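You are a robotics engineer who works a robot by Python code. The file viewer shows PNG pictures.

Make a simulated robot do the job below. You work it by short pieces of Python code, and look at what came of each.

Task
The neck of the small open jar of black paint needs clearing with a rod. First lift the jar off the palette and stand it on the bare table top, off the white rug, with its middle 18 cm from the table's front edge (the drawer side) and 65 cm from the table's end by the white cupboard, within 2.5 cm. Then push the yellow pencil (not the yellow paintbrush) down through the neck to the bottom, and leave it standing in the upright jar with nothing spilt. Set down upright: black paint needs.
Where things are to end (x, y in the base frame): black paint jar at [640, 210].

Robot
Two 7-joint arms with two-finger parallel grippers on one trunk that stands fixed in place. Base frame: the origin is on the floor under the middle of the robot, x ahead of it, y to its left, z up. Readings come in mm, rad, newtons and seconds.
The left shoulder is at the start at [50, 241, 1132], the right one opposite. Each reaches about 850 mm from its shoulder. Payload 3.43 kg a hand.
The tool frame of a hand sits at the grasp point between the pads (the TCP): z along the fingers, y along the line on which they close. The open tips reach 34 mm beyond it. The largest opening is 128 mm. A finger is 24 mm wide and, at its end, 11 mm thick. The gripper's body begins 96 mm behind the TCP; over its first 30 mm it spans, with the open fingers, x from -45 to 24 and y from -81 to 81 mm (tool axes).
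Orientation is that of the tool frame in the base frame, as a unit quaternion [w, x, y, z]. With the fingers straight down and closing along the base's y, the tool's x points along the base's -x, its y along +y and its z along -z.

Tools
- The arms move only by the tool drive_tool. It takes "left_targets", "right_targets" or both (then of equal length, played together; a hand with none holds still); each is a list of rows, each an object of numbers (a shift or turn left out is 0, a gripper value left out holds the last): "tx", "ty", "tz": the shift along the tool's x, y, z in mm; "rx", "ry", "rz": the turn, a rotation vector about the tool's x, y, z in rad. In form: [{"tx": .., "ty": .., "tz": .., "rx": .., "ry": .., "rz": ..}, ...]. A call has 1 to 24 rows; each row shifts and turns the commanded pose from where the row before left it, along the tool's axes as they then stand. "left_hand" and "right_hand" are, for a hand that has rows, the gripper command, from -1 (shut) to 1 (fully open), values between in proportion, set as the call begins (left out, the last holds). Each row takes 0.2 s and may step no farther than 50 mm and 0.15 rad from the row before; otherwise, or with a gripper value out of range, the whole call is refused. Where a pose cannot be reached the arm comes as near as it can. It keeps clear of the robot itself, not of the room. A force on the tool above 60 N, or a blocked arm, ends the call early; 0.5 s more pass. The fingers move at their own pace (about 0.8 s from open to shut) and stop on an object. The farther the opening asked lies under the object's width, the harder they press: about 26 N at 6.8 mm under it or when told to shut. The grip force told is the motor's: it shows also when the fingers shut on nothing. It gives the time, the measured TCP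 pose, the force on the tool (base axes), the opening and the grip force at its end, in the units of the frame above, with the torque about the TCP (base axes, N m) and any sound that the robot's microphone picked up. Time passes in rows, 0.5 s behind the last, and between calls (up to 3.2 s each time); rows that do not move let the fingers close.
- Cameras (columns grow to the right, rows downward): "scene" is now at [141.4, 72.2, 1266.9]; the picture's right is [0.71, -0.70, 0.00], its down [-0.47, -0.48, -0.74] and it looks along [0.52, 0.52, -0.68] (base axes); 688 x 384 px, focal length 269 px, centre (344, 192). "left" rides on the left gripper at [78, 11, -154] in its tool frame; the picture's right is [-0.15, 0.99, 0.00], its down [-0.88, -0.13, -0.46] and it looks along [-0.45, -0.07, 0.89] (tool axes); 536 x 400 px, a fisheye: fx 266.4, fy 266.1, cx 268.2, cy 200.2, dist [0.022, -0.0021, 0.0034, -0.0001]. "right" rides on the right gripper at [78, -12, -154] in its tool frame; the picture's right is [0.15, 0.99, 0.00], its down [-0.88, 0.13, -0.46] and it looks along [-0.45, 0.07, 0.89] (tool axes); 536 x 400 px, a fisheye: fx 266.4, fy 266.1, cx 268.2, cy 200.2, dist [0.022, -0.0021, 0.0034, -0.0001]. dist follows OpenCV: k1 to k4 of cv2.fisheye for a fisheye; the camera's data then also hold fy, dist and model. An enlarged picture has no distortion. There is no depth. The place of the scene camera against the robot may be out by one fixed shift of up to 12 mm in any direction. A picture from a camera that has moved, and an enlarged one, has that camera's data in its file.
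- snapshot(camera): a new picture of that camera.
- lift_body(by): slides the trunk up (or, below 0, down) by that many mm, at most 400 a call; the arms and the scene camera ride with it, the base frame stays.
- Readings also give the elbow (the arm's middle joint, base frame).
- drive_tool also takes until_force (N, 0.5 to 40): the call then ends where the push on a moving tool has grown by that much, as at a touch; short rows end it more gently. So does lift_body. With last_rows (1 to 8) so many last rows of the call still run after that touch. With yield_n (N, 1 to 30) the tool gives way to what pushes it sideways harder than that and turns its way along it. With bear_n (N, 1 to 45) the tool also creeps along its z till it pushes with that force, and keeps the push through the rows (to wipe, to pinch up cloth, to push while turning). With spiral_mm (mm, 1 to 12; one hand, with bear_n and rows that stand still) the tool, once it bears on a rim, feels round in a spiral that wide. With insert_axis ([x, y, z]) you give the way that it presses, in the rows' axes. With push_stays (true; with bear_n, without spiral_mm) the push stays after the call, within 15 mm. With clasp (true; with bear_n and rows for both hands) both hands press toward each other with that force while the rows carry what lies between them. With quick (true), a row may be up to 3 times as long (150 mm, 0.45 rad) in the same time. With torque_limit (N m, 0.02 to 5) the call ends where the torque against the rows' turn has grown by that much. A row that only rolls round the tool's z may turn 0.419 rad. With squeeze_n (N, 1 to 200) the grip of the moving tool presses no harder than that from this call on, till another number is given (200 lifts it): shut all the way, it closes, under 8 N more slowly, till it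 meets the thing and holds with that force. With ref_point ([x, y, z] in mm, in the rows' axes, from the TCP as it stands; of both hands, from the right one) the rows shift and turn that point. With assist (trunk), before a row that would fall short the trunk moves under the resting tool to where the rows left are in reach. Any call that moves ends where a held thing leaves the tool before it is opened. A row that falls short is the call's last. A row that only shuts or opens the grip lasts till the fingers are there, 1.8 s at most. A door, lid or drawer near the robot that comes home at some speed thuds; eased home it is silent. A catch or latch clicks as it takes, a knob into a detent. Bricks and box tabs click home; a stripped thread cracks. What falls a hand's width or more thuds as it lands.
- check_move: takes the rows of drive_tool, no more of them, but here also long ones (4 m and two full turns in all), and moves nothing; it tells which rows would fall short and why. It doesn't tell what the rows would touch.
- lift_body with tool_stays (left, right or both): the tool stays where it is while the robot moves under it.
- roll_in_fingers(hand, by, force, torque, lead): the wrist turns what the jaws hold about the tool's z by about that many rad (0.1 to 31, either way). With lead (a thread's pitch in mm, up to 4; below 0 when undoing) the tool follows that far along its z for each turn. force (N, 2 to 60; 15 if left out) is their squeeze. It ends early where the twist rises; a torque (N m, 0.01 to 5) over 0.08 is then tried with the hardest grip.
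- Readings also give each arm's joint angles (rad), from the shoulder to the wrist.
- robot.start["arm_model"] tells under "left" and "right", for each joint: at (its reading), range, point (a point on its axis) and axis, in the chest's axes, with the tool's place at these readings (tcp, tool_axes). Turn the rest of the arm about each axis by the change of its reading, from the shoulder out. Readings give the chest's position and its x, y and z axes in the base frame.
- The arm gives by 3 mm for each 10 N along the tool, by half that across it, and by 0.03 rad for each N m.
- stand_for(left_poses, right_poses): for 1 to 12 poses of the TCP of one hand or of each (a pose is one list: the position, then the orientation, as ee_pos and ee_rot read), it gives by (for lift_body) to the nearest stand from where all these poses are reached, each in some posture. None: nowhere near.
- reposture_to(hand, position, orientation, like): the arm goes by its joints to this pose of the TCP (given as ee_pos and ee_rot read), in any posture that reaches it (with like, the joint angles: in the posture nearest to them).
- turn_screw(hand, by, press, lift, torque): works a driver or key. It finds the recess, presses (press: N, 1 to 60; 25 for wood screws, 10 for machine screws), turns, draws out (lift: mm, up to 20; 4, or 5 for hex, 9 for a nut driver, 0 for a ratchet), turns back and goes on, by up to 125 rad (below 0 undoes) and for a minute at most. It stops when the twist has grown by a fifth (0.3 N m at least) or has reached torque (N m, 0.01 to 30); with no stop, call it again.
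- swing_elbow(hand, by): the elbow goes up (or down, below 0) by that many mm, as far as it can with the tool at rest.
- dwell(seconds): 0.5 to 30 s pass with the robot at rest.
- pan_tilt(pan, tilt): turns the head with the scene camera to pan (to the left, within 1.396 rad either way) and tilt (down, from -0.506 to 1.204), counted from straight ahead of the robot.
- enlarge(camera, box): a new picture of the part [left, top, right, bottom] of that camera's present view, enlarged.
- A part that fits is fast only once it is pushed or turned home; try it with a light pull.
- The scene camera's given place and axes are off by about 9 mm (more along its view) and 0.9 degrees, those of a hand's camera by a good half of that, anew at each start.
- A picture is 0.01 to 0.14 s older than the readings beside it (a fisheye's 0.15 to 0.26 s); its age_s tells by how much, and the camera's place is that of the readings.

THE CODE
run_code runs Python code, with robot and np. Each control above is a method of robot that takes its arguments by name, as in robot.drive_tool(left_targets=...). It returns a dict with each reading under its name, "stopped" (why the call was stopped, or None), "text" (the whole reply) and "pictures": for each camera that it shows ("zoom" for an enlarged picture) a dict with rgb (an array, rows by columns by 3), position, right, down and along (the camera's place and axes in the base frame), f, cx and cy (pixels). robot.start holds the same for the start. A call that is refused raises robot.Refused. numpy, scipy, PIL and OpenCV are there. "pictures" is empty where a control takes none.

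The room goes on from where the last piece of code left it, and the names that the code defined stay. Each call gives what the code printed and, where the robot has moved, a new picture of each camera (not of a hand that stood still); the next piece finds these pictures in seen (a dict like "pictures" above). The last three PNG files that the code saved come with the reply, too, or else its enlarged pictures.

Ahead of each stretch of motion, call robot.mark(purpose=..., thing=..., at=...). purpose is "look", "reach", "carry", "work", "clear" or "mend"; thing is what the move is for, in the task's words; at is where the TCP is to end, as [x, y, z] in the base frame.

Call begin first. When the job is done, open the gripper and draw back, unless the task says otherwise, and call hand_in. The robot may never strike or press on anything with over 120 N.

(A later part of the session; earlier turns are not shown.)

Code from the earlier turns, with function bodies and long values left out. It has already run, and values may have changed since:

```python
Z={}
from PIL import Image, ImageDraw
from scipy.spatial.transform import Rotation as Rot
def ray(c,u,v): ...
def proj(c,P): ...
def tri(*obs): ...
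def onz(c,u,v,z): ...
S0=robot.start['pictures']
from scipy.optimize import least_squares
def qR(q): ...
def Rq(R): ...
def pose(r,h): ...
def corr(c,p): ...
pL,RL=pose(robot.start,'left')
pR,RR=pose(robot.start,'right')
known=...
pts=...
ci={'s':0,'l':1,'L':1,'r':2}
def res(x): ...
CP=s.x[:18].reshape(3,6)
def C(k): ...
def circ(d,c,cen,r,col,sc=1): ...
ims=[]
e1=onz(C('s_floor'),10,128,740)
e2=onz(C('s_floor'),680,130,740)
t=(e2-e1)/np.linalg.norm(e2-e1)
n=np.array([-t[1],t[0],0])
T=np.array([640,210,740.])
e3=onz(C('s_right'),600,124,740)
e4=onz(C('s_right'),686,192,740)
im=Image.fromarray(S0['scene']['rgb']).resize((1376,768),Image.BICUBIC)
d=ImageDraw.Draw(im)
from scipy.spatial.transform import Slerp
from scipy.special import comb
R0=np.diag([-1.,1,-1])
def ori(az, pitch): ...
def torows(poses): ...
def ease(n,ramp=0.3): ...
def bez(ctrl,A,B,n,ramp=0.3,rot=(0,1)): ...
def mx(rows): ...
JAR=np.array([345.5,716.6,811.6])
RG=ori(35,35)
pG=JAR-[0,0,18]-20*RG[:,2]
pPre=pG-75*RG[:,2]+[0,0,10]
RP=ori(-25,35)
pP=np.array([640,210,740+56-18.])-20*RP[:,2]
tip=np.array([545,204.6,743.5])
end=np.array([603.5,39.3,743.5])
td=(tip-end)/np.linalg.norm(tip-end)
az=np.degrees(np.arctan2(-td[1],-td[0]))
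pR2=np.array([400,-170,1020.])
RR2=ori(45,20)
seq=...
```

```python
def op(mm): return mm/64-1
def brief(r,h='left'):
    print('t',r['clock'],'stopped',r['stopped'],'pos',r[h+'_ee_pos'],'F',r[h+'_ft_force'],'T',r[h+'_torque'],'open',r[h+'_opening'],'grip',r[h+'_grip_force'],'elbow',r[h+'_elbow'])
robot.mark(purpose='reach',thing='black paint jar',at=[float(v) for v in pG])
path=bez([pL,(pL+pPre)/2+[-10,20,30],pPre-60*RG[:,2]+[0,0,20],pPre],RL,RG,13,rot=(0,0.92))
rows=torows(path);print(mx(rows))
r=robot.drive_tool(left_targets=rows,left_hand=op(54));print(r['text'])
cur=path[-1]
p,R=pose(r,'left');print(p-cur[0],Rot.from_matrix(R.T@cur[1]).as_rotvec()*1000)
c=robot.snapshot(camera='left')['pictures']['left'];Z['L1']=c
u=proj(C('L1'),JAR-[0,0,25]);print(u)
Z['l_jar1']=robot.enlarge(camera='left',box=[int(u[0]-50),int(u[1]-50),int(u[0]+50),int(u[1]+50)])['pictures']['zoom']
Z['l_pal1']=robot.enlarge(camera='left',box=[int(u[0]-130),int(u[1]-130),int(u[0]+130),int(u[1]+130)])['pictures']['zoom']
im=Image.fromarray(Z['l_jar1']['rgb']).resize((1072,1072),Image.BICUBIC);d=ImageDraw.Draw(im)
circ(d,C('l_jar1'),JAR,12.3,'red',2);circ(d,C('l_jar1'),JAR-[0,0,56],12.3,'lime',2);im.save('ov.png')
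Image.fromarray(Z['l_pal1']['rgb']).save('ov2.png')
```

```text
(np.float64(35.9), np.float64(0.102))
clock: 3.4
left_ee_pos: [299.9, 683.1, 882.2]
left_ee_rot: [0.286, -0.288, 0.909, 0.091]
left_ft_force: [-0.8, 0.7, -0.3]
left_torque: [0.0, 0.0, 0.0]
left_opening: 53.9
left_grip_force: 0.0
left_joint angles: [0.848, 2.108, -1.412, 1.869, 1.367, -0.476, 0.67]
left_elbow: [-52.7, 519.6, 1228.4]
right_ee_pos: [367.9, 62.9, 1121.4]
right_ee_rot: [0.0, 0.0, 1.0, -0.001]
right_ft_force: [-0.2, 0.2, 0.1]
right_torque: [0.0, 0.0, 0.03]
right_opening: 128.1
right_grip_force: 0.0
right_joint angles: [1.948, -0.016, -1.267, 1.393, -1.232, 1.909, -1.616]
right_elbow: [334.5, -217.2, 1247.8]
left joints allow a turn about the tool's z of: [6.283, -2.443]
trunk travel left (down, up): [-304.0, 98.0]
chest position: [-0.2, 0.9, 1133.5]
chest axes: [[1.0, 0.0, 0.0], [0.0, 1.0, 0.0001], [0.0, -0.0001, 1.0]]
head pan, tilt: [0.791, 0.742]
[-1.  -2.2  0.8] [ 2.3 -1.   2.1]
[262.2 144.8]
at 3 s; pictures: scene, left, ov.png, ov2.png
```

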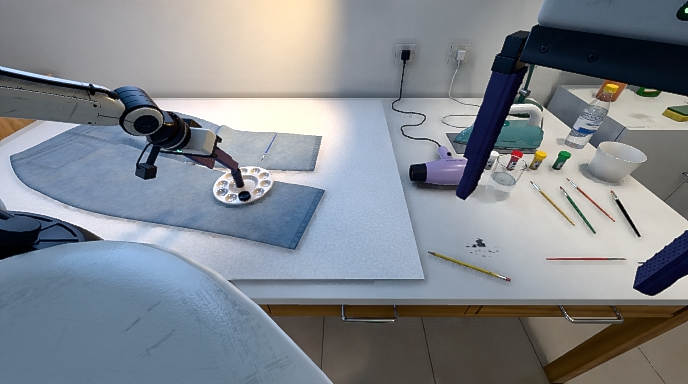

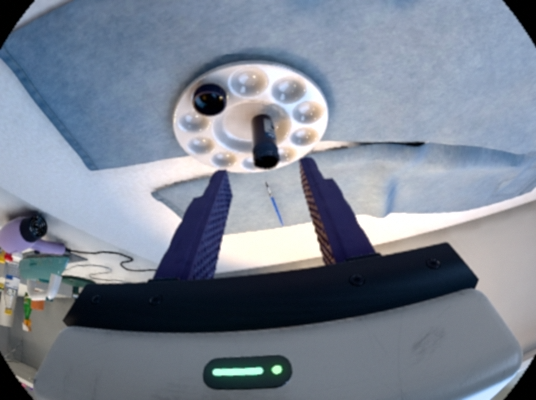

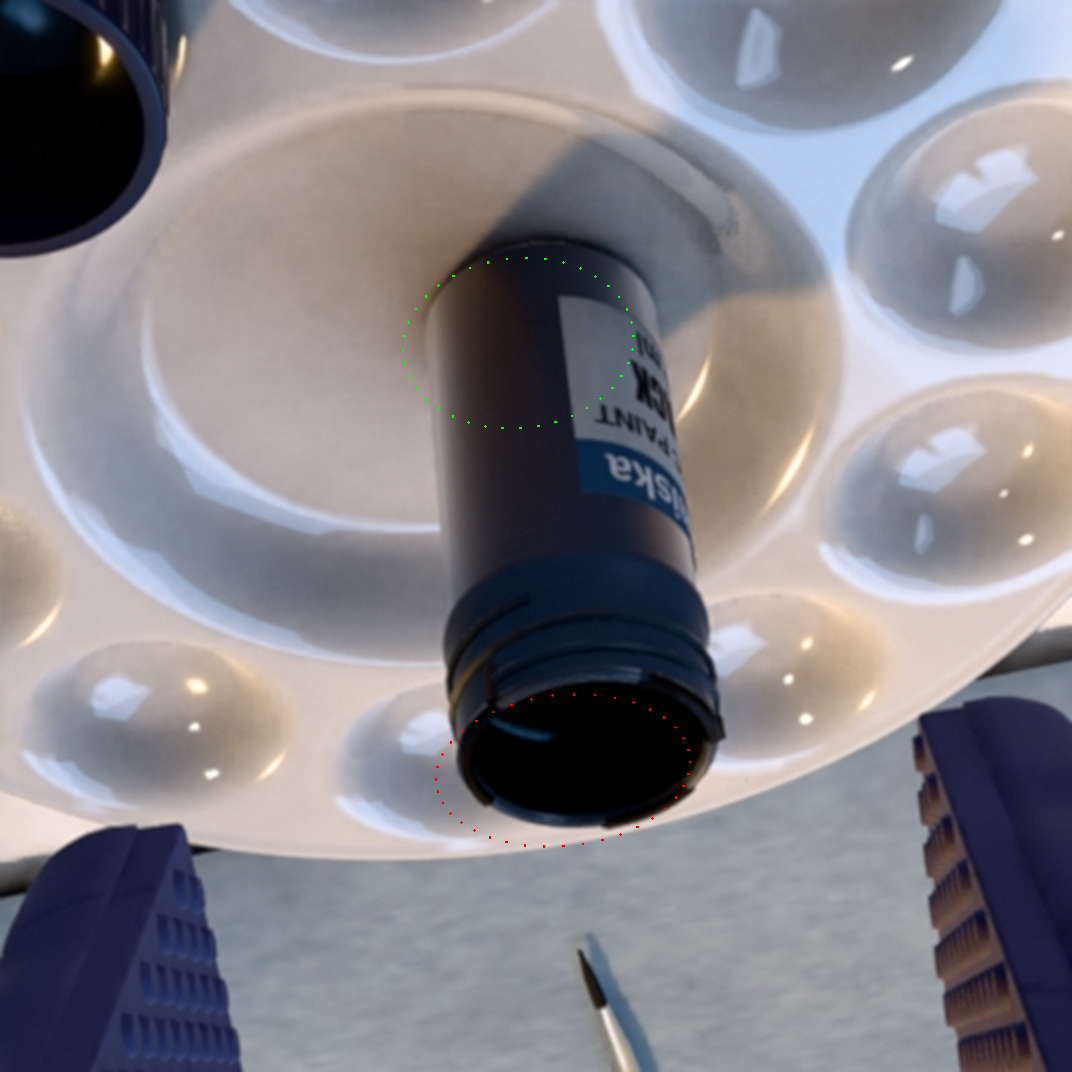

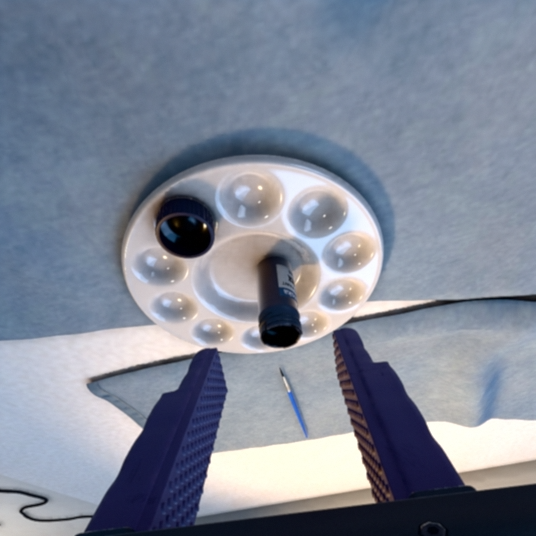

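```python
Z['s_hand']=robot.enlarge(camera='scene',box=[110,100,270,190])['pictures']['zoom']
POS={'L':(pL,RL),'R':(pR,RR),'L1':pose(r,'left')}
OPN={'L':64.05,'R':64.05,'L1':26.95}
known+=[('l_jar1',91,412,'L1',1,-1),('l_jar1',459,357,'L1',1,1)]
pts['jar'].append(('l_jar1',293,375));pts['lid'].append(('l_pal1',184,235));pts['btip'].append(('l_jar1',290,475));pts['bend'].append(('l_pal1',307,437))
pts['j2'].append(('L1',86,170));pts['j3'].append(('l_pal1',88,385))
view={'l_jar1':'L1','l_pal1':'L1','L1':'L1'}
def vw(k): return view.get(k,{'s':'S','l':'L','L':'L','r':'R','R':'R'}[k[0]])
ci['R']=2
def vcorr(c,v,q):
    if v not in POS: return c
    o=POS[v][0];M=Rot.from_rotvec(q[3:]).as_matrix();d=dict(c)
    d['position']=o+q[:3]+M@(c['position']-o)
    for a_ in('right','down','along'): d[a_]=M@c[a_]
    return d
def BA(extra=None):
    global CP,VP,PT
    names=list(pts);vs=list(POS);nv=len(vs)
    def res(x):
        cp=x[:18].reshape(3,6);g=x[18:21];V=dict(zip(vs,x[21:21+6*nv].reshape(-1,6)));P=x[21+6*nv:].reshape(-1,3);r=[]
        for i,(a,b) in enumerate([(7,0.011),(3.5,0.006),(3.5,0.006)]):
            r+=list(cp[i,:3]/a)+list(cp[i,3:]/b)
        for q in V.values(): r+=list(q[:3]/0.8)+list(q[3:]/0.002)
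        r+=list((g-[11.5,0.7,34])/[1.5,0.7,0.7])
        cache={}
        def cc(k):
            if k not in cache: cache[k]=vcorr(corr(Z[k],cp[ci[k[0]]]),vw(k),V.get(vw(k)))
            return cache[k]
        for k,u,v,h,sx,sy in known:
            p,R=POS[h];q=V[h];c=cc(k)
            X=p+q[:3]+Rot.from_rotvec(q[3:]).apply(R@((g+[0,OPN[h],0])*[sx,sy,1]))
            r+=list((proj(c,X)-[u,v])/c['f']/0.0015)
        for j,n in enumerate(names):
            for k,u,v in pts[n]: r+=list((proj(cc(k),P[j])-[u,v])/1.3)
        if extra: r+=extra(dict(zip(names,P)))
        return np.array(r)
    x0=np.r_[np.zeros(18),12,0.7,34,np.zeros(6*nv),np.concatenate([tri(*[(Z[k],u,v) for k,u,v in pts[n]])[0] for n in names])]
    s=least_squares(res,x0,x_scale='jac');sd=np.sqrt(np.diag(np.linalg.inv(s.jac.T@s.jac)))
    CP=s.x[:18].reshape(3,6);VP=dict(zip(vs,s.x[21:21+6*nv].reshape(-1,6)));o=21+6*nv
    PT=dict(zip(names,s.x[o:].reshape(-1,3)))
    print('cost',s.cost,len(s.fun)-len(x0),'max',abs(s.fun).max());print(CP*[1,1,1,1e3,1e3,1e3],s.x[18:21])
    for v in vs: print(v,VP[v]*[1,1,1,1e3,1e3,1e3])
    for j,n in enumerate(names): print(n,PT[n],sd[o+3*j:o+3+3*j])
def C(k): return vcorr(corr(Z[k],CP[ci[k[0]]]),vw(k),VP.get(vw(k),np.zeros(6)))
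BA()
im=Image.fromarray(Z['l_jar1']['rgb']).resize((1072,1072),Image.BICUBIC);d=ImageDraw.Draw(im)
circ(d,C('l_jar1'),PT['jar'],12.3,'red',2);circ(d,C('l_jar1'),PT['jar']-[0,0,56],12.3,'lime',2);im.save('ov.png')
Image.fromarray(Z['s_hand']['rgb']).save('ov2.png')
```

```text
cost 123.58468841589502 71 max 6.186203830508174
[[-3.5 -2.3 -2.5  8.9 -3.   0.2]
 [ 0.4  2.4 -0.7  4.5 17.2  5.6]
 [-2.9 -3.3  4.4 -1.   4.5 -5.9]] [12.   0.8 34.2]
L [-0.6 -0.7 -0.  -2.2 -0.4 -0.9]
R [ 0.3 -0.1  0.1  0.6 -0.   0.8]
L1 [ 0.3  0.8 -0.1  0.6  0.9  0.3]
jar [344.3 718.8 810.2] [1.2 1.2 1.4]
lid [323.7 651.7 775.5] [1.2 1.1 1.5]
btip [453.  783.3 752.7] [1.7 1.9 1.7]
bend [591.3 900.1 751.9] [2.8 4.  2.8]
ptip [546.7 206.  737. ] [2.8 1.4 4. ]
pend [606.6  40.  740.4] [3.8 1.1 4.8]
st1 [632.1 147.9 732.6] [4.  1.3 4.9]
st2 [631.  107.7 734.8] [4.  1.1 5. ]
st3 [679.9  98.6 731. ] [4.9 1.2 5.6]
rug [474.4 170.9 745. ] [1.6 0.9 2. ]
j1 [320.4 423.9 751.6] [1.4 1.5 2.5]
j2 [508.6 530.3 752.7] [1.6 1.2 1.9]
j3 [547.7 628.2 747.8] [2.1 1.8 2. ]
at 3 s; pictures: ov.png, ov2.png
```

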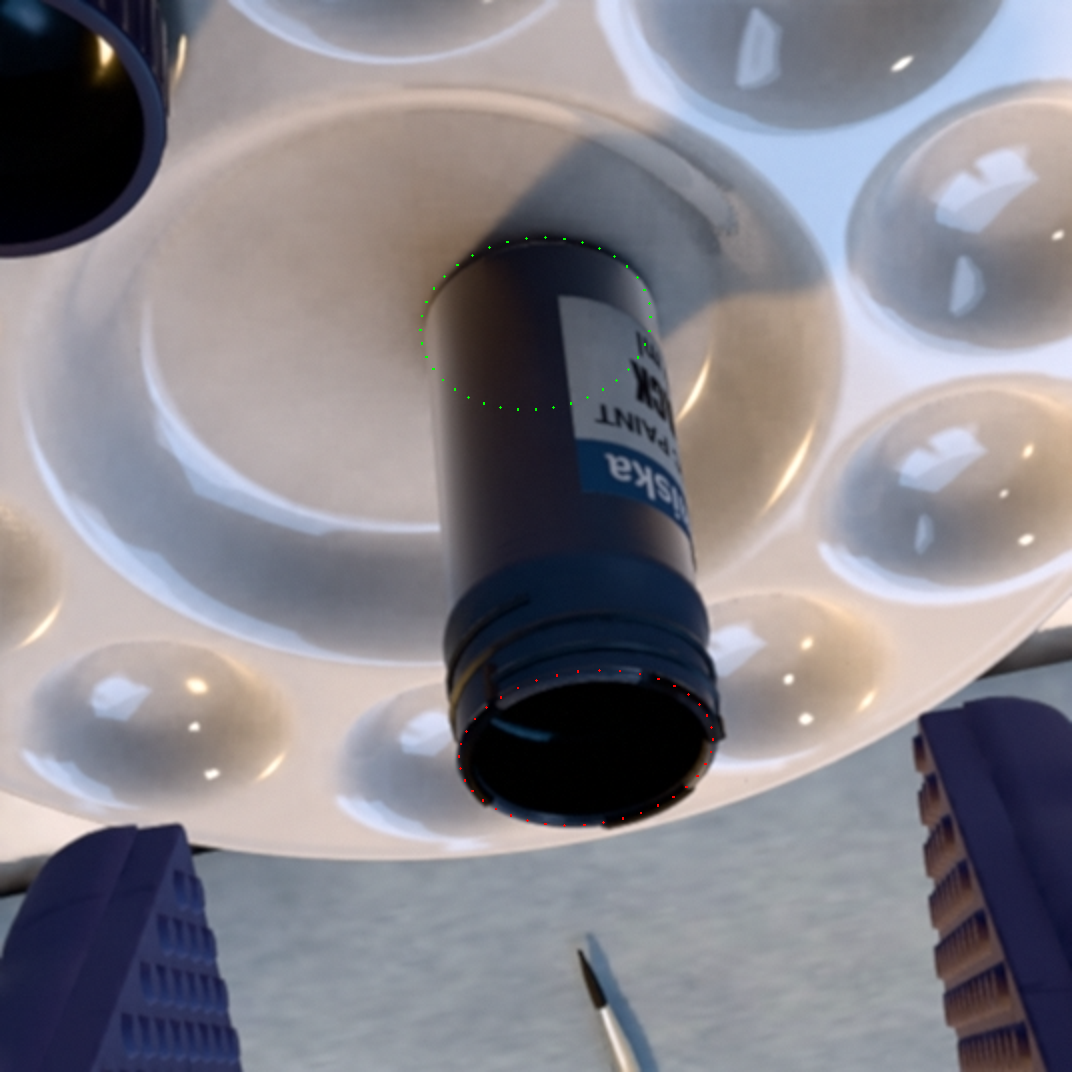

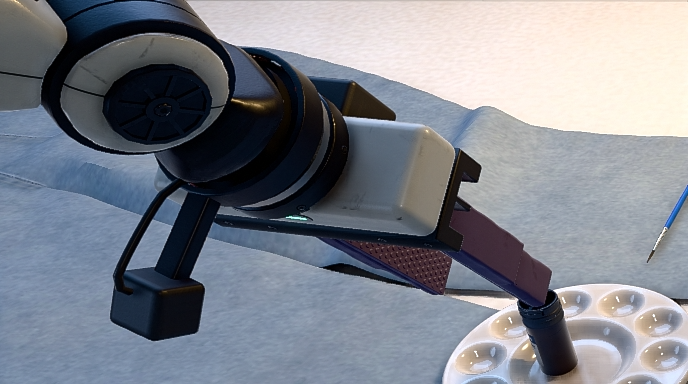

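```python
np.set_printoptions(precision=4,suppress=True)
def rel(c,P):
    p,R=P;B=np.array([c['right'],c['down'],c['along']]).T
    return R.T@(c['position']-p),R.T@B
print(rel(Z['L0'],POS['L']));print(rel(Z['L1'],POS['L1']));print(rel(Z['l_jar1'],POS['L1']))
print(r['pictures'].keys())
sn=robot.snapshot(camera='left');print(sn['text']);print(sn.keys())
print(seen['left']['position'],Z['L1']['position'],Z['l_jar1']['position'],Z['l_pal1']['position'],seen['scene']['position'])
np.set_printoptions(precision=1,suppress=True)
```

```text
(array([  77.5   ,    8.3922, -153.9171]), array([[-0.1464, -0.8804, -0.4511],
       [ 0.9892, -0.1309, -0.0654],
       [-0.0015, -0.4558,  0.8901]]))
(array([  79.8031,   11.8677, -152.979 ]), array([[-0.1464, -0.8803, -0.4513],
       [ 0.9893, -0.1304, -0.0665],
       [-0.0003, -0.4563,  0.8899]]))
(array([  79.8031,   11.8677, -152.979 ]), array([[-0.1464, -0.8803, -0.4513],
       [ 0.9893, -0.1304, -0.0665],
       [-0.0003, -0.4563,  0.8899]]))
dict_keys([])
taken
dict_keys(['stopped', 'text', 'taken', 'pictures'])
[168.  604.6 961.9] [168.  604.6 961.9] [168.  604.6 961.9] [168.  604.6 961.9] [ 141.4   72.1 1266.7]
at 3 s; pictures: none, as the robot has not moved
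```

```python
MB={'left':np.array([[-0.1464,-0.8803,-0.4512],[0.9892,-0.1306,-0.0662],[-0.0006,-0.4561,0.8900]]),'right':rel(S0['right'],(pR,RR))[1]}
for h in MB: MB[h]=Rot.from_matrix(MB[h]).as_matrix()
MP={'left':np.array([78,11,-154.]),'right':np.array([78,-12,-154.])}
def campose(c,h='left'):
    B=Rot.from_matrix(np.array([c['right'],c['down'],c['along']]).T).as_matrix();R=B@MB[h].T
    return c['position']-R@MP[h],R
POS={'L':campose(Z['L0']),'R':campose(S0['right'],'right'),'L1':campose(Z['L1'])}
print({k:v[0] for k,v in POS.items()})
BA()
im=Image.fromarray(Z['l_jar1']['rgb']).resize((1072,1072),Image.BICUBIC);d=ImageDraw.Draw(im)
circ(d,C('l_jar1'),PT['jar'],12.3,'red',2);circ(d,C('l_jar1'),PT['jar']-[0,0,56],12.3,'lime',2);im.crop((300,180,850,900)).save('ov.png')
def fk(r,h):
    m=robot.start['arm_model'][h];q=np.array(r[h+'_joint angles'])-m['at']
    p=np.array(m['tcp'],float);A=np.array(m['tool_axes']).T
    for i in range(6,-1,-1):
        ax=np.array(m['axis'][i]);M=Rot.from_rotvec(ax/np.linalg.norm(ax)*q[i]).as_matrix();o=np.array(m['point'][i]);p=o+M@(p-o);A=M@A
    return p+r['chest position'],A
print(fk(robot.start,'left')[0],fk(r,'left')[0])
```

```text
{'L': array([ 384. ,  449.4, 1073.9]), 'R': array([ 366.5,   62.2, 1120.8]), 'L1': array([298.7, 683.3, 880.4])}
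cost 20.40888189612612 71 max 3.0354288411756487
[[-3.7 -2.3 -2.6  7.  -1.1  2.8]
 [ 1.2  2.  -0.2  3.3  7.7  7.1]
 [-3.2 -4.3  4.6  1.4  3.1 -4.6]] [11.7  0.7 34. ]
L [-1.   0.  -0.2  0.1  0.2 -0.2]
R [ 0.5 -0.2  0.4  0.7 -0.2 -0.2]
L1 [ 0.6  0.1 -0.2  0.3  0.7  0.2]
jar [344.7 716.  810.5] [1.2 1.2 1.4]
lid [323.9 649.5 775.8] [1.2 1.1 1.5]
btip [452.6 778.6 754. ] [1.7 1.8 1.7]
bend [589.7 892.5 753.9] [2.8 3.8 2.8]
ptip [544.5 203.9 738. ] [2.8 1.4 4. ]
pend [603.8  38.3 741.5] [3.7 1.1 4.8]
st1 [629.4 145.8 733.7] [4.  1.3 4.9]
st2 [628.1 105.7 735.9] [4.  1.1 4.9]
st3 [676.7  96.5 732.1] [4.9 1.2 5.5]
rug [472.1 168.9 746.7] [1.6 0.9 2. ]
j1 [319.7 422.2 752.2] [1.4 1.5 2.5]
j2 [507.6 527.4 753.3] [1.6 1.1 1.9]
j3 [546.5 624.  748.9] [2.  1.7 2. ]
[ 383.4  452.  1075.8] [299.4 685.3 883.4]
at 3 s; pictures: ov.png
```

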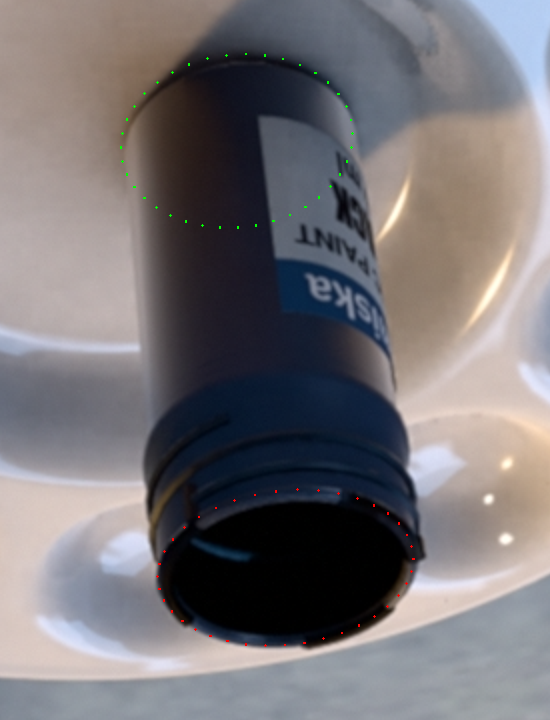

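```python
JAR=PT['jar'].copy()
p0=POS['L1'][0]+VP['L1'][:3];A0=POS['L1'][1]
pG=JAR-[0,0,20]-21*RG[:,2]
robot.mark(purpose='reach',thing='black paint jar',at=[float(v) for v in pG])
path=bez([p0,pG],A0,RG,7,ramp=0.35);rows=torows(path);print(mx(rows))
r=robot.drive_tool(left_targets=rows);brief(r)
Z['L2']=robot.snapshot(camera='left')['pictures']['left'];POS['L2']=campose(Z['L2']);view['L2']='L2';print(pG,POS['L2'][0],fk(r,'left')[0])
u=proj(C('L2'),JAR-[0,0,25])
Z['l_jar2']=robot.enlarge(camera='left',box=[int(u[0]-65),int(u[1]-65),int(u[0]+65),int(u[1]+65)])['pictures']['zoom'];view['l_jar2']='L2'
im=Image.fromarray(Z['l_jar2']['rgb']).resize((1072,1072),Image.BICUBIC);d=ImageDraw.Draw(im)
p,R=POS['L2'];top=p+21*R[:,2]+[0,0,20]
circ(d,C('l_jar2'),top,12.3,'red',2);circ(d,C('l_jar2'),top-[0,0,55.5],12.3,'lime',2);im.save('ov.png')
Z['s_jar2']=robot.enlarge(camera='scene',box=[180,145,295,210])['pictures']['zoom'];Image.fromarray(Z['s_jar2']['rgb']).save('ov2.png')
```

```text
(np.float64(18.3), np.float64(0.001))
t 5.1 stopped None pos [336.0, 711.5, 810.1] F [0.4, -0.1, -0.2] T [0.04, 0.03, 0.02] open 53.9 grip 0.0 elbow [1.3, 546.0, 1180.3]
[334.8 709.1 807.7] [335.3 711.2 809.3] [335.9 713.8 811.9]
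at 5 s; pictures: scene, left, ov.png, ov2.png
```

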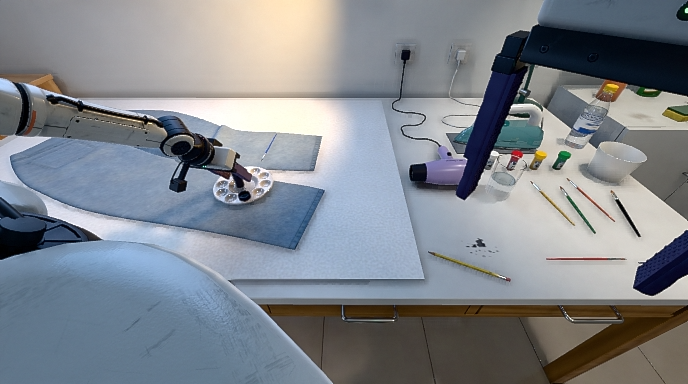

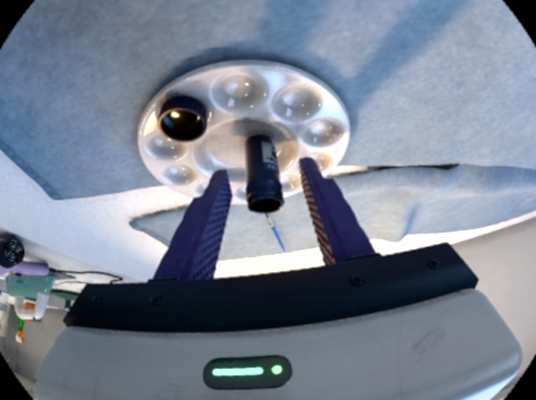

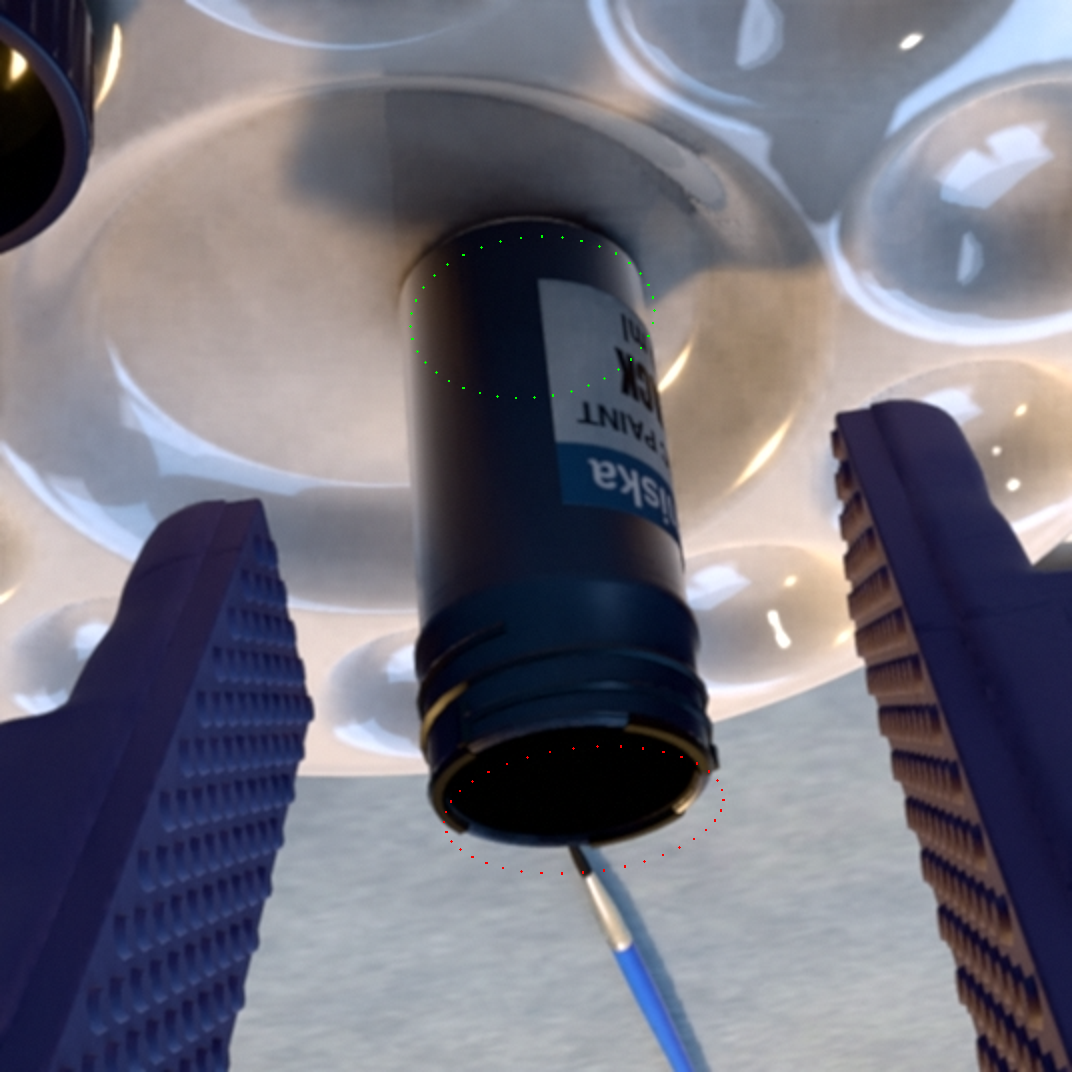

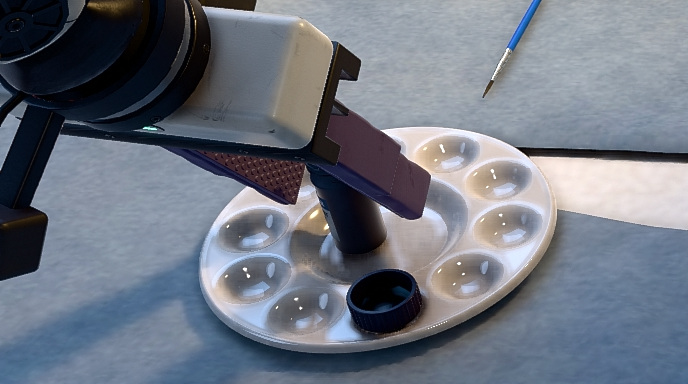

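```python
r=robot.drive_tool(left_targets=[{'tx':1.2,'ty':-1.2},{},{},{},{},{}],left_hand=-1,squeeze_n=10);print(r['text'])
def shot(n):
    Z[n]=robot.snapshot(camera='left')['pictures']['left'];POS[n]=campose(Z[n]);view[n]=n;return POS[n]
def zoom(k,cam,u,w,v=None):
    h=w if cam!='scene' else w*384/688
    W,H=(688,384) if cam=='scene' else (536,400)
    x=min(max(u[0],w),W-w);y=min(max(u[1],h),H-h)
    Z[k]=robot.enlarge(camera=cam,box=[int(x-w),int(y-h),int(x+w),int(y+h)])['pictures']['zoom']
    if v: view[k]=v
    return Z[k]
print(shot('L3')[0]);uj=u.copy()
zoom('l_jar3','left',uj,65,'L3');
```

```text
clock: 6.8
left_ee_pos: [335.6, 710.8, 810.1]
left_ee_rot: [0.286, -0.287, 0.91, 0.091]
left_ft_force: [0.6, -0.1, 0.4]
left_mean force: [-0.06, -0.22, 0.01]
left_torque: [0.02, 0.01, 0.01]
left_opening: 26.3
left_grip_force: 0.0
left_joint angles: [0.817, 1.862, -1.487, 1.63, 1.265, -0.384, 0.742]
left_elbow: [-1.3, 544.7, 1181.9]
right_ee_pos: [367.8, 63.0, 1121.4]
right_ee_rot: [0.0, -0.001, 1.0, -0.001]
right_ft_force: [0.2, 0.0, -0.2]
right_mean force: [-0.05, 0.07, 0.29]
right_torque: [-0.04, 0.01, -0.03]
right_opening: 128.1
right_grip_force: 0.1
right_joint angles: [1.946, -0.017, -1.267, 1.393, -1.232, 1.909, -1.616]
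right_elbow: [334.5, -217.2, 1247.8]
left joints allow a turn about the tool's z of: [6.283, -2.269]
trunk travel left (down, up): [-304.0, 98.0]
chest position: [-0.2, 0.9, 1133.5]
chest axes: [[1.0, 0.0, 0.0], [0.0, 1.0, 0.0], [0.0, 0.0, 1.0]]
head pan, tilt: [0.791, 0.742]
[336.  709.9 809.4]
at 7 s; pictures: scene, left, 049_zoom.png
```

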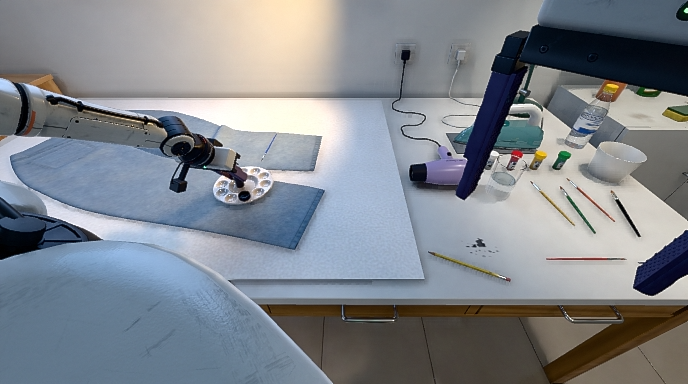

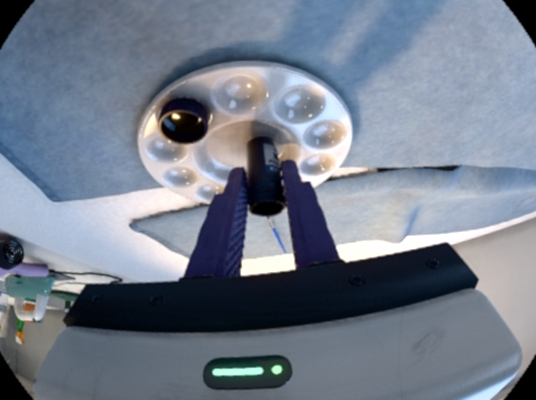

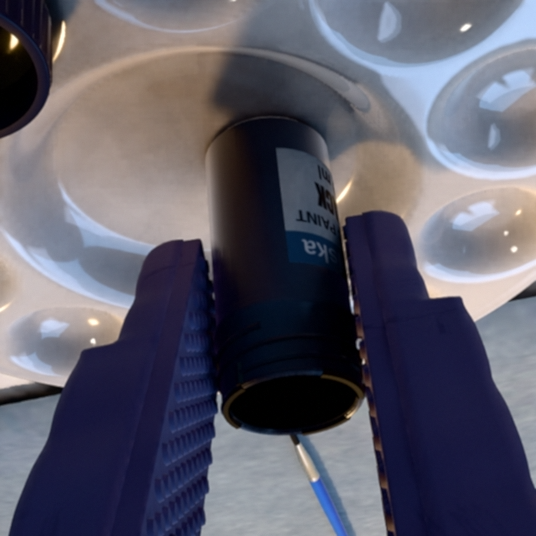

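```python
r=robot.dwell(seconds=0.5);brief(r)
p0,A0=POS['L3']
jar_t=A0.T@(JAR-[0,0,55.5]-p0);print('jar bottom in tool',jar_t)
RP=ori(-25,35)
pP=np.array([640,210,738.])-RP@jar_t
pHov=pP+[0,0,28]
pathL=bez([p0,p0+[0,0,110],p0+[20,-20,120],pHov+[-20,40,110],pHov+[0,0,80],pHov],A0,RP,24,ramp=0.33,rot=(0.08,0.9))
pR2=np.array([470,-180,1010.]);RR2=ori(60,32)
pathR=bez([pR,pR2],RR,RR2,16)+[(pR2,RR2)]*8
rowsL=torows(pathL);rowsR=torows(pathR);print(mx(rowsL),mx(rowsR))
print(np.array([p+A@jar_t for p,A in pathL]))
print(robot.check_move(left_targets=rowsL,right_targets=rowsR)['text'])
zoom('l_jar3b','left',uj,65,'L3');
```

```text
t 7.5 stopped None pos [335.6, 710.8, 810.1] F [0.6, -0.1, -0.2] T [0.0, 0.02, -0.01] open 24.4 grip 10.2 elbow [-1.3, 544.7, 1181.9]
jar bottom in tool [22.4 -0.1 50.7]
(np.float64(42.0), np.float64(0.08)) (np.float64(25.5), np.float64(0.105))
[[344.7 716.  755. ]
 [344.7 716.  757.6]
 [344.8 715.9 765.6]
 [345.3 715.2 778.8]
 [347.6 711.9 796.9]
 [354.6 701.4 817.1]
 [367.6 680.8 833.7]
 [385.1 652.5 845.2]
 [405.7 618.5 853. ]
 [427.6 582.  857.9]
 [449.4 545.2 860.7]
 [471.1 508.3 862. ]
 [492.6 471.3 862.1]
 [514.  434.2 861. ]
 [535.2 397.2 858.8]
 [556.2 360.2 855.3]
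 [577.1 323.3 850.1]
 [596.4 288.7 842.8]
 [612.7 259.3 833.5]
 [625.6 235.7 821.4]
 [634.5 219.9 806. ]
 [638.7 212.5 789.6]
 [639.8 210.4 776.6]
 [640.  210.  768.7]
 [640.  210.  766. ]]
right hand would fall short: row 13, 14, 15 (row 13: joint 7 at its end (1 is at the shoulder); short by 5.0 mm and 0.035 rad; another posture of the arm reaches the last pose; with assist the robot looks for a place from which the rows are in reach)
at 8 s; pictures: scene, 053_zoom.png
```

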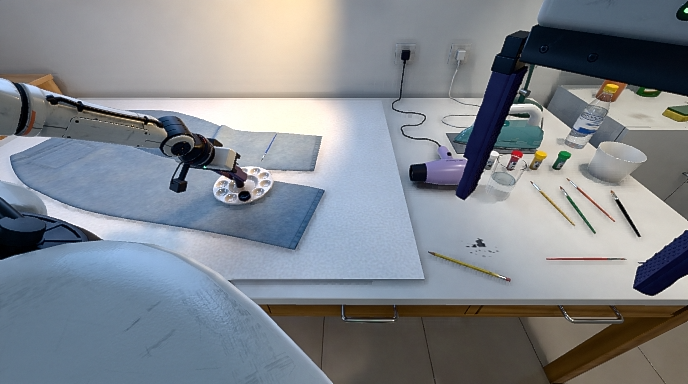

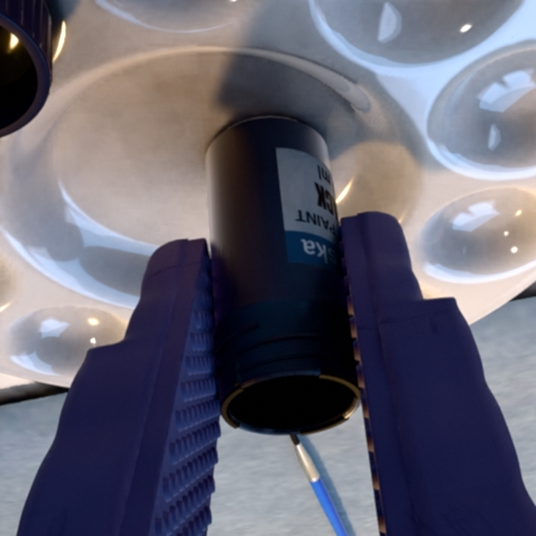

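```python
pR2=np.array([460,-180,1020.]);RR2=ori(42,30)
pathR=bez([pR,pR2],RR,RR2,16)+[(pR2,RR2)]*8;rowsR=torows(pathR)
chk=robot.check_move(left_targets=rowsL,right_targets=rowsR)['text'];print(chk)
if chk.startswith('every row'):
    robot.mark(purpose='carry',thing='black paint jar',at=[float(v) for v in pP])
    r=robot.drive_tool(left_targets=rowsL,right_targets=rowsR);print(r['text'])
    print(shot('L4')[0],pHov)
    Z['R4']=robot.snapshot(camera='right')['pictures']['right'];POS['R4']=campose(Z['R4'],'right');view['R4']='R4'
    zoom('l_jar4','left',uj,65,'L4')
    zoom('l_pen4','left',proj(C('L4'),[590,130,740]),110,'L4')
    zoom('r_pen4','right',proj(C('R4'),[605,130,750]),55,'R4')
```

```text
every row is in reach
clock: 12.8
left_ee_pos: [628.8, 211.7, 819.7]
left_ee_rot: [0.297, 0.206, 0.93, -0.065]
left_ft_force: [-1.0, -0.1, -0.6]
left_torque: [0.05, -0.02, 0.01]
left_opening: 24.4
left_grip_force: 10.0
left_joint angles: [1.019, 0.754, -1.127, 1.51, 1.019, -0.991, 0.272]
left_elbow: [258.1, 439.0, 1014.7]
right_ee_pos: [459.3, -180.4, 1019.8]
right_ee_rot: [0.243, -0.346, 0.901, 0.094]
right_ft_force: [0.2, -0.3, 0.0]
right_torque: [-0.01, -0.03, -0.03]
right_opening: 128.1
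right_grip_force: 0.0
right_joint angles: [1.681, 1.08, -1.375, 2.115, -1.539, 1.293, -2.806]
right_elbow: [211.8, -508.9, 1152.6]
left joints allow a turn about the tool's z of: [3.491, -3.665]
right joints allow a turn about the tool's z of: [5.76, -0.175]
trunk travel left (down, up): [-304.0, 98.0]
chest position: [-0.1, -0.4, 1131.7]
chest axes: [[1.0, 0.0, 0.0], [0.0, 1.0, 0.0], [0.0, 0.0, 1.0]]
head pan, tilt: [0.791, 0.742]
[629.7 211.2 819.1] [630.3 214.7 820.4]
at 13 s; pictures: scene, right, left, 059_zoom.png, 060_zoom.png, 061_zoom.png
```

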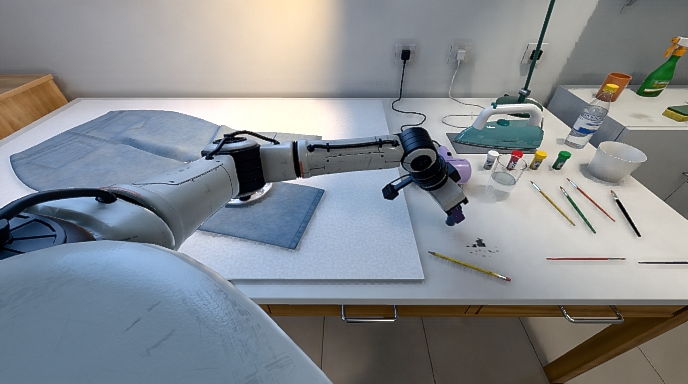

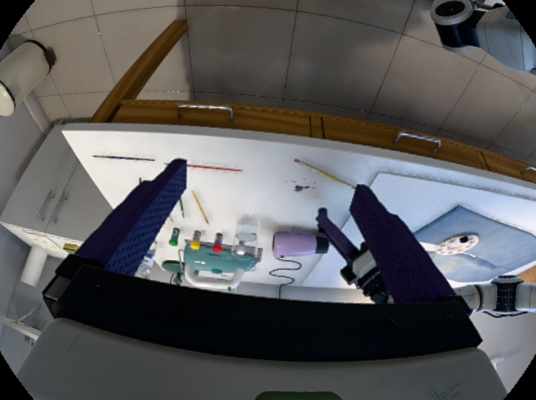

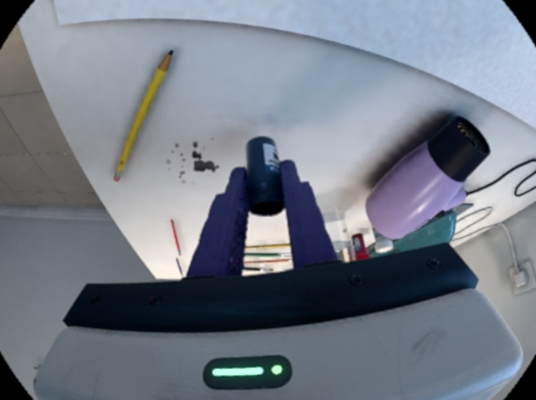

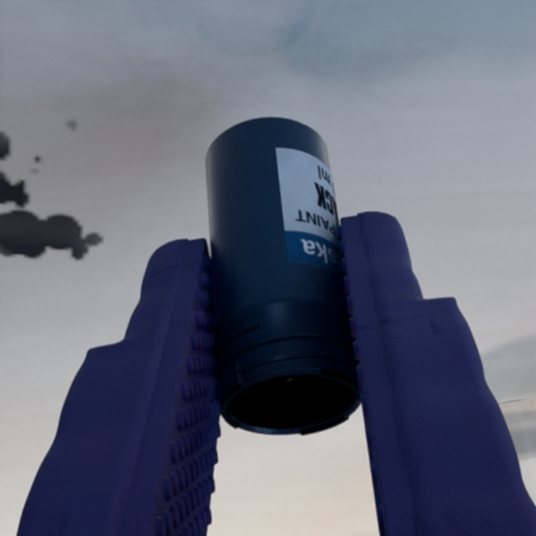

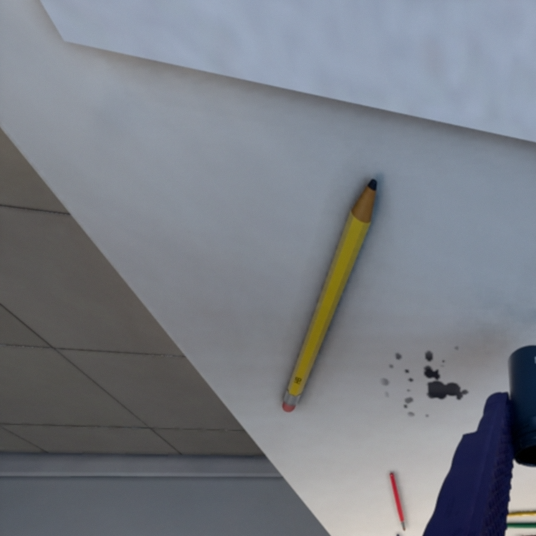

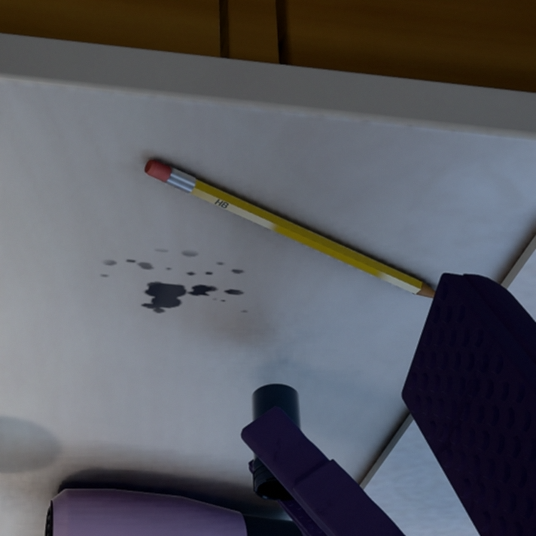

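```python
pts['st1']+=[('r_pen4',234,292),('l_pen4',429,356)]
pts['st2']+=[('r_pen4',190,253),('l_pen4',385,382)]
pts['st3']+=[('r_pen4',105,276),('l_pen4',427,416)]
pts['st4']=[('s_pen',337,152),('r_pen',248,344),('r_pen4',238,271),('l_pen4',398,356)]
pts['st5']=[('s_pen',286,90),('r_pen',311,381),('r_pen4',244,311),('l_jar4',72,124)]
pts['ptip']+=[('l_pen4',374,181)];pts['pend']+=[('r_pen4',147,166)]
pts['fer']=[('s_pen',489,283),('r_pen',97,289),('r_pen4',194,186)]
pts['cone']=[('s_pen',140,160),('r_pen',408,235),('r_pen4',420,288),('l_pen4',361,217)]
pts['rug']+=[('l_pen4',64,41)]
def flat(P):
    z=np.array([P['st%d'%i][2] for i in range(1,6)]);return list((z-z.mean())/0.2)
BA(flat)
p,R=POS['L4'];print('jar bottom now',p+VP['L4'][:3]+R@jar_t)
```

```text
cost 29.32950216225979 112 max 3.303081171532041
[[-4.4 -2.4 -3.2  7.9  0.7  0.8]
 [ 1.3  2.  -1.2  1.8  6.9  6.7]
 [-2.8 -3.9  4.1  2.5  1.4 -4.4]] [11.7  0.8 33.7]
L [-0.9  0.2 -0.3 -0.1 -0.5 -0.1]
R [ 0.9 -0.4  0.7  1.5 -1.1  0.4]
L1 [ 0.8  0.2 -0.3  0.1  0.8  0.3]
L2 [ 0. -0. -0.  0. -0.  0.]
L3 [ 0. -0. -0. -0. -0.  0.]
L4 [-1.1  0.3  0.3  0.1  0.4 -0.1]
R4 [ 0.4 -0.4 -0.5 -1.5 -0.  -1.5]
jar [345.2 716.3 810.3] [1.  1.1 1.2]
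lid [324.4 649.5 775.7] [0.9 1.  1.3]
btip [453.5 778.8 753.9] [1.4 1.5 1.5]
bend [590.6 892.7 754. ] [2.5 3.5 2.5]
ptip [542.8 202.4 742.8] [0.9 0.6 1.3]
pend [604.1  37.7 743.3] [1.1 0.8 1.3]
st1 [626.6 144.5 739.2] [1.  0.7 1.2]
st2 [627.  105.  739.2] [1.  0.8 1.2]
st3 [672.3  95.6 739.2] [1.1 0.8 1.2]
rug [473.  168.5 747.3] [0.8 0.6 1.1]
j1 [320.3 421.9 752.6] [1.1 1.4 2.3]
j2 [508.4 527.2 753.7] [1.3 0.9 1.7]
j3 [547.1 623.6 749.4] [1.8 1.5 1.8]
st4 [615.6 130.4 739.2] [1.  0.7 1.2]
st5 [631.1 161.9 739.1] [1.  0.7 1.1]
fer [594.   59.1 745.1] [1.  0.8 1.3]
cone [548.1 187.4 743.8] [0.9 0.7 1.2]
jar bottom now [638.4 206.8 765.1]
at 13 s; pictures: none, as the robot has not moved
```

```python
def brow(A,d):
    t=A.T@np.array(d,float);return {'tx':float(t[0]),'ty':float(t[1]),'tz':float(t[2])}
A=POS['L4'][1]
steps=[[.3,.7,-4],[.4,.7,-5],[.3,.7,-5],[0,.4,-4],[0,0,-3],[0,0,-1.5]]+[[0,0,-0.7]]*10
r=robot.drive_tool(left_targets=[brow(A,d) for d in steps],until_force=2);print(r['text'])
print(shot('L5')[0],POS['L5'][0]+POS['L5'][1]@jar_t)
zoom('l_jar5','left',uj,65,'L5');zoom('r_jar5','right',proj(C('R4'),[640,210,765]),45,'R4');zoom('s_jar5','scene',proj(C('s0'),[640,210,765]),57);
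```

```text
clock: 16.2
left_ee_pos: [629.4, 215.4, 793.8]
left_ee_rot: [0.297, 0.206, 0.93, -0.065]
left_ft_force: [0.1, -0.1, 0.1]
left_torque: [-0.02, 0.0, -0.01]
left_opening: 24.4
left_grip_force: 9.4
left_joint angles: [0.981, 0.74, -1.133, 1.468, 1.004, -0.939, 0.25]
left_elbow: [257.3, 437.4, 1006.8]
right_ee_pos: [459.3, -180.4, 1019.7]
right_ee_rot: [0.243, -0.346, 0.902, 0.094]
right_ft_force: [0.0, 0.5, -0.6]
right_torque: [-0.01, -0.01, 0.04]
right_opening: 128.1
right_grip_force: 0.0
right_joint angles: [1.681, 1.08, -1.375, 2.115, -1.539, 1.293, -2.806]
right_elbow: [211.8, -508.9, 1152.6]
left joints allow a turn about the tool's z of: [3.491, -3.84]
trunk travel left (down, up): [-303.0, 98.0]
chest position: [-0.2, -0.4, 1131.7]
chest axes: [[1.0, 0.0, 0.0001], [0.0, 1.0, 0.0], [-0.0001, 0.0, 1.0]]
head pan, tilt: [0.791, 0.742]
stopped in row 15 (left hand): the force on the tool changed by as much as was asked; the commanded pose now lies on the row's line, as far along as the tool got
[630.1 214.5 794.2] [639.9 209.8 739.9]
at 16 s; pictures: scene, left, 065_zoom.png, 066_zoom.png, 067_zoom.png
```

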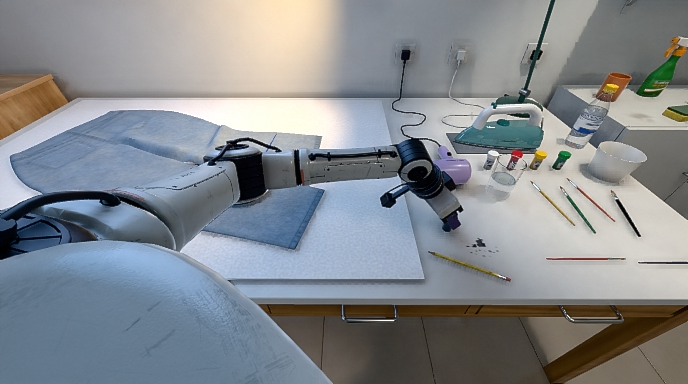

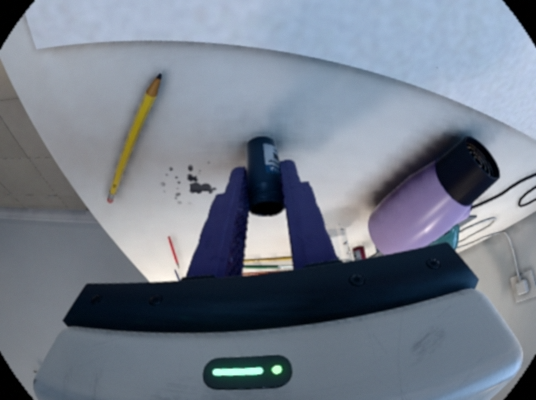

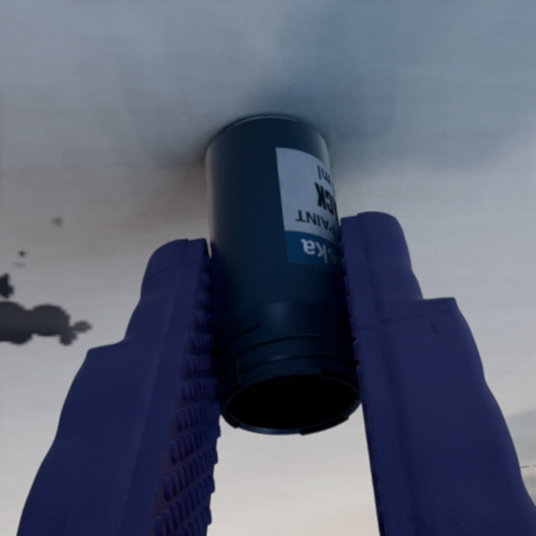

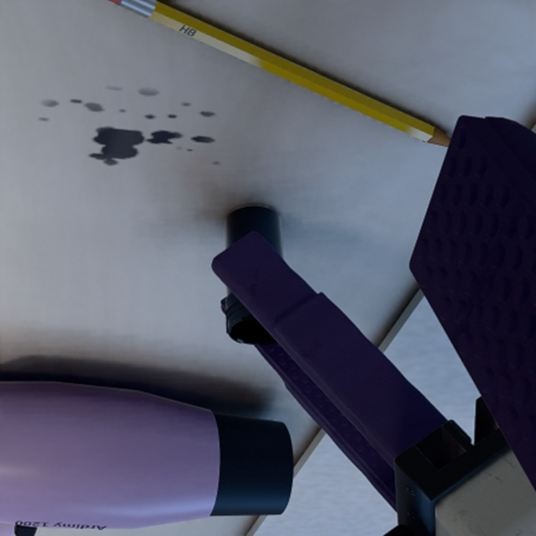

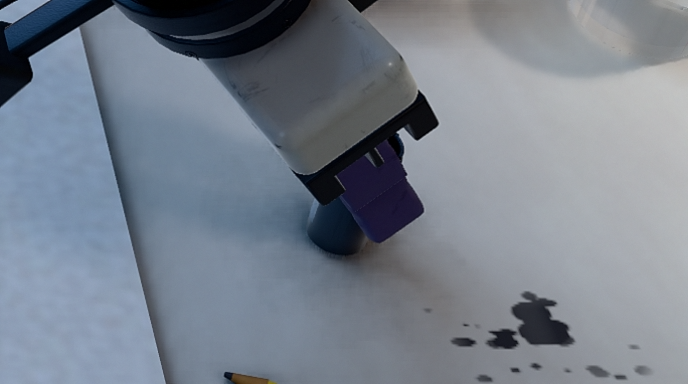

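```python
JB=np.array([640,210,740.])
tip=PT['ptip'].copy();end=PT['pend'].copy();tip[2]=end[2]=743.5;td=(tip-end)/np.linalg.norm(tip-end)
az=np.degrees(np.arctan2(-td[1],-td[0]));Rg=ori(az,0);g=end+40*td;pg=np.array([g[0],g[1],740+34+0.7])
p0,A0=POS['L5'];pH=pg+[0,0,35]
path=bez([p0,p0-80*A0[:,2]+[0,0,20],p0-80*A0[:,2]+[0,-10,45],pH+[0,0,70],pH],A0,Rg,13,rot=(0.2,0.95));rows=torows(path);print(mx(rows),az)
def finger_pts(o):
    return np.array([[x,s*y,z] for s in(1,-1) for x in(-12,-6,0,6,12) for y in(o/2,o/2+11) for z in range(-90,35,4)],float)
def jar_clear(X):
    dr=np.maximum(np.hypot(X[:,0]-JB[0],X[:,1]-JB[1])-12.5,0);dz=np.maximum(X[:,2]-796,0);return np.hypot(dr,dz).min()
cl=[round(jar_clear(p+finger_pts(44)@A.T),1) for p,A in path];print(cl)
chk=robot.check_move(left_targets=rows)['text'];print(chk)
if chk.startswith('every') and min(cl)>8 and mx(rows)[1]<0.15:
    robot.mark(purpose='clear',thing='black paint jar',at=[float(v) for v in p0])
    r=robot.drive_tool(left_targets=[{}],left_hand=op(44));brief(r)
    if r['left_opening']>38:
        robot.mark(purpose='reach',thing='yellow pencil',at=[float(v) for v in pg])
        r=robot.drive_tool(left_targets=rows);print(r['text'])
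        print(shot('L6')[0],pH)
        zoom('l_pen6','left',proj(C('L6'),g+30*td),100,'L6');zoom('r_jar6','right',proj(C('R4'),[640,210,765]),45,'R4');zoom('s_jar6','scene',proj(C('s0'),[640,210,765]),57);
```

```text
(np.float64(28.0), np.float64(0.143)) -69.57918279706614
[np.float64(9.4), np.float64(9.4), np.float64(9.3), np.float64(9.0), np.float64(23.4), np.float64(42.4), np.float64(50.1), np.float64(53.8), np.float64(62.9), np.float64(77.2), np.float64(91.3), np.float64(99.5), np.float64(101.7), np.float64(101.9)]
every row is in reach
t 16.7 stopped None pos [629.4, 215.5, 793.7] F [0.9, 0.1, -0.6] T [0.0, 0.02, 0.0] open 44.5 grip 0.0 elbow [257.3, 437.4, 1006.8]
clock: 19.6
left_ee_pos: [590.1, 76.3, 810.9]
left_ee_rot: [-0.001, 0.572, 0.821, 0.001]
left_ft_force: [0.5, 0.7, 0.0]
left_torque: [-0.01, 0.0, -0.03]
left_opening: 44.5
left_grip_force: 0.0
left_joint angles: [1.309, 0.119, -1.325, 0.86, 1.236, -1.562, -0.503]
left_elbow: [351.7, 259.0, 1056.7]
right_ee_pos: [459.4, -180.5, 1019.8]
right_ee_rot: [0.243, -0.346, 0.901, 0.094]
right_ft_force: [0.1, -0.3, -1.0]
right_torque: [0.0, 0.0, -0.01]
right_opening: 128.1
right_grip_force: 0.1
right_joint angles: [1.681, 1.08, -1.375, 2.115, -1.539, 1.293, -2.806]
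right_elbow: [211.8, -508.9, 1152.6]
left joints allow a turn about the tool's z of: [2.443, -3.665]
trunk travel left (down, up): [-303.0, 98.0]
chest position: [-0.1, -0.5, 1131.8]
chest axes: [[1.0, 0.0, 0.0], [0.0, 1.0, 0.0001], [0.0, -0.0001, 1.0]]
head pan, tilt: [0.791, 0.742]
[589.5  75.6 809.2] [590.1  75.2 809.7]
at 20 s; pictures: scene, left, 073_zoom.png, 074_zoom.png, 075_zoom.png
```

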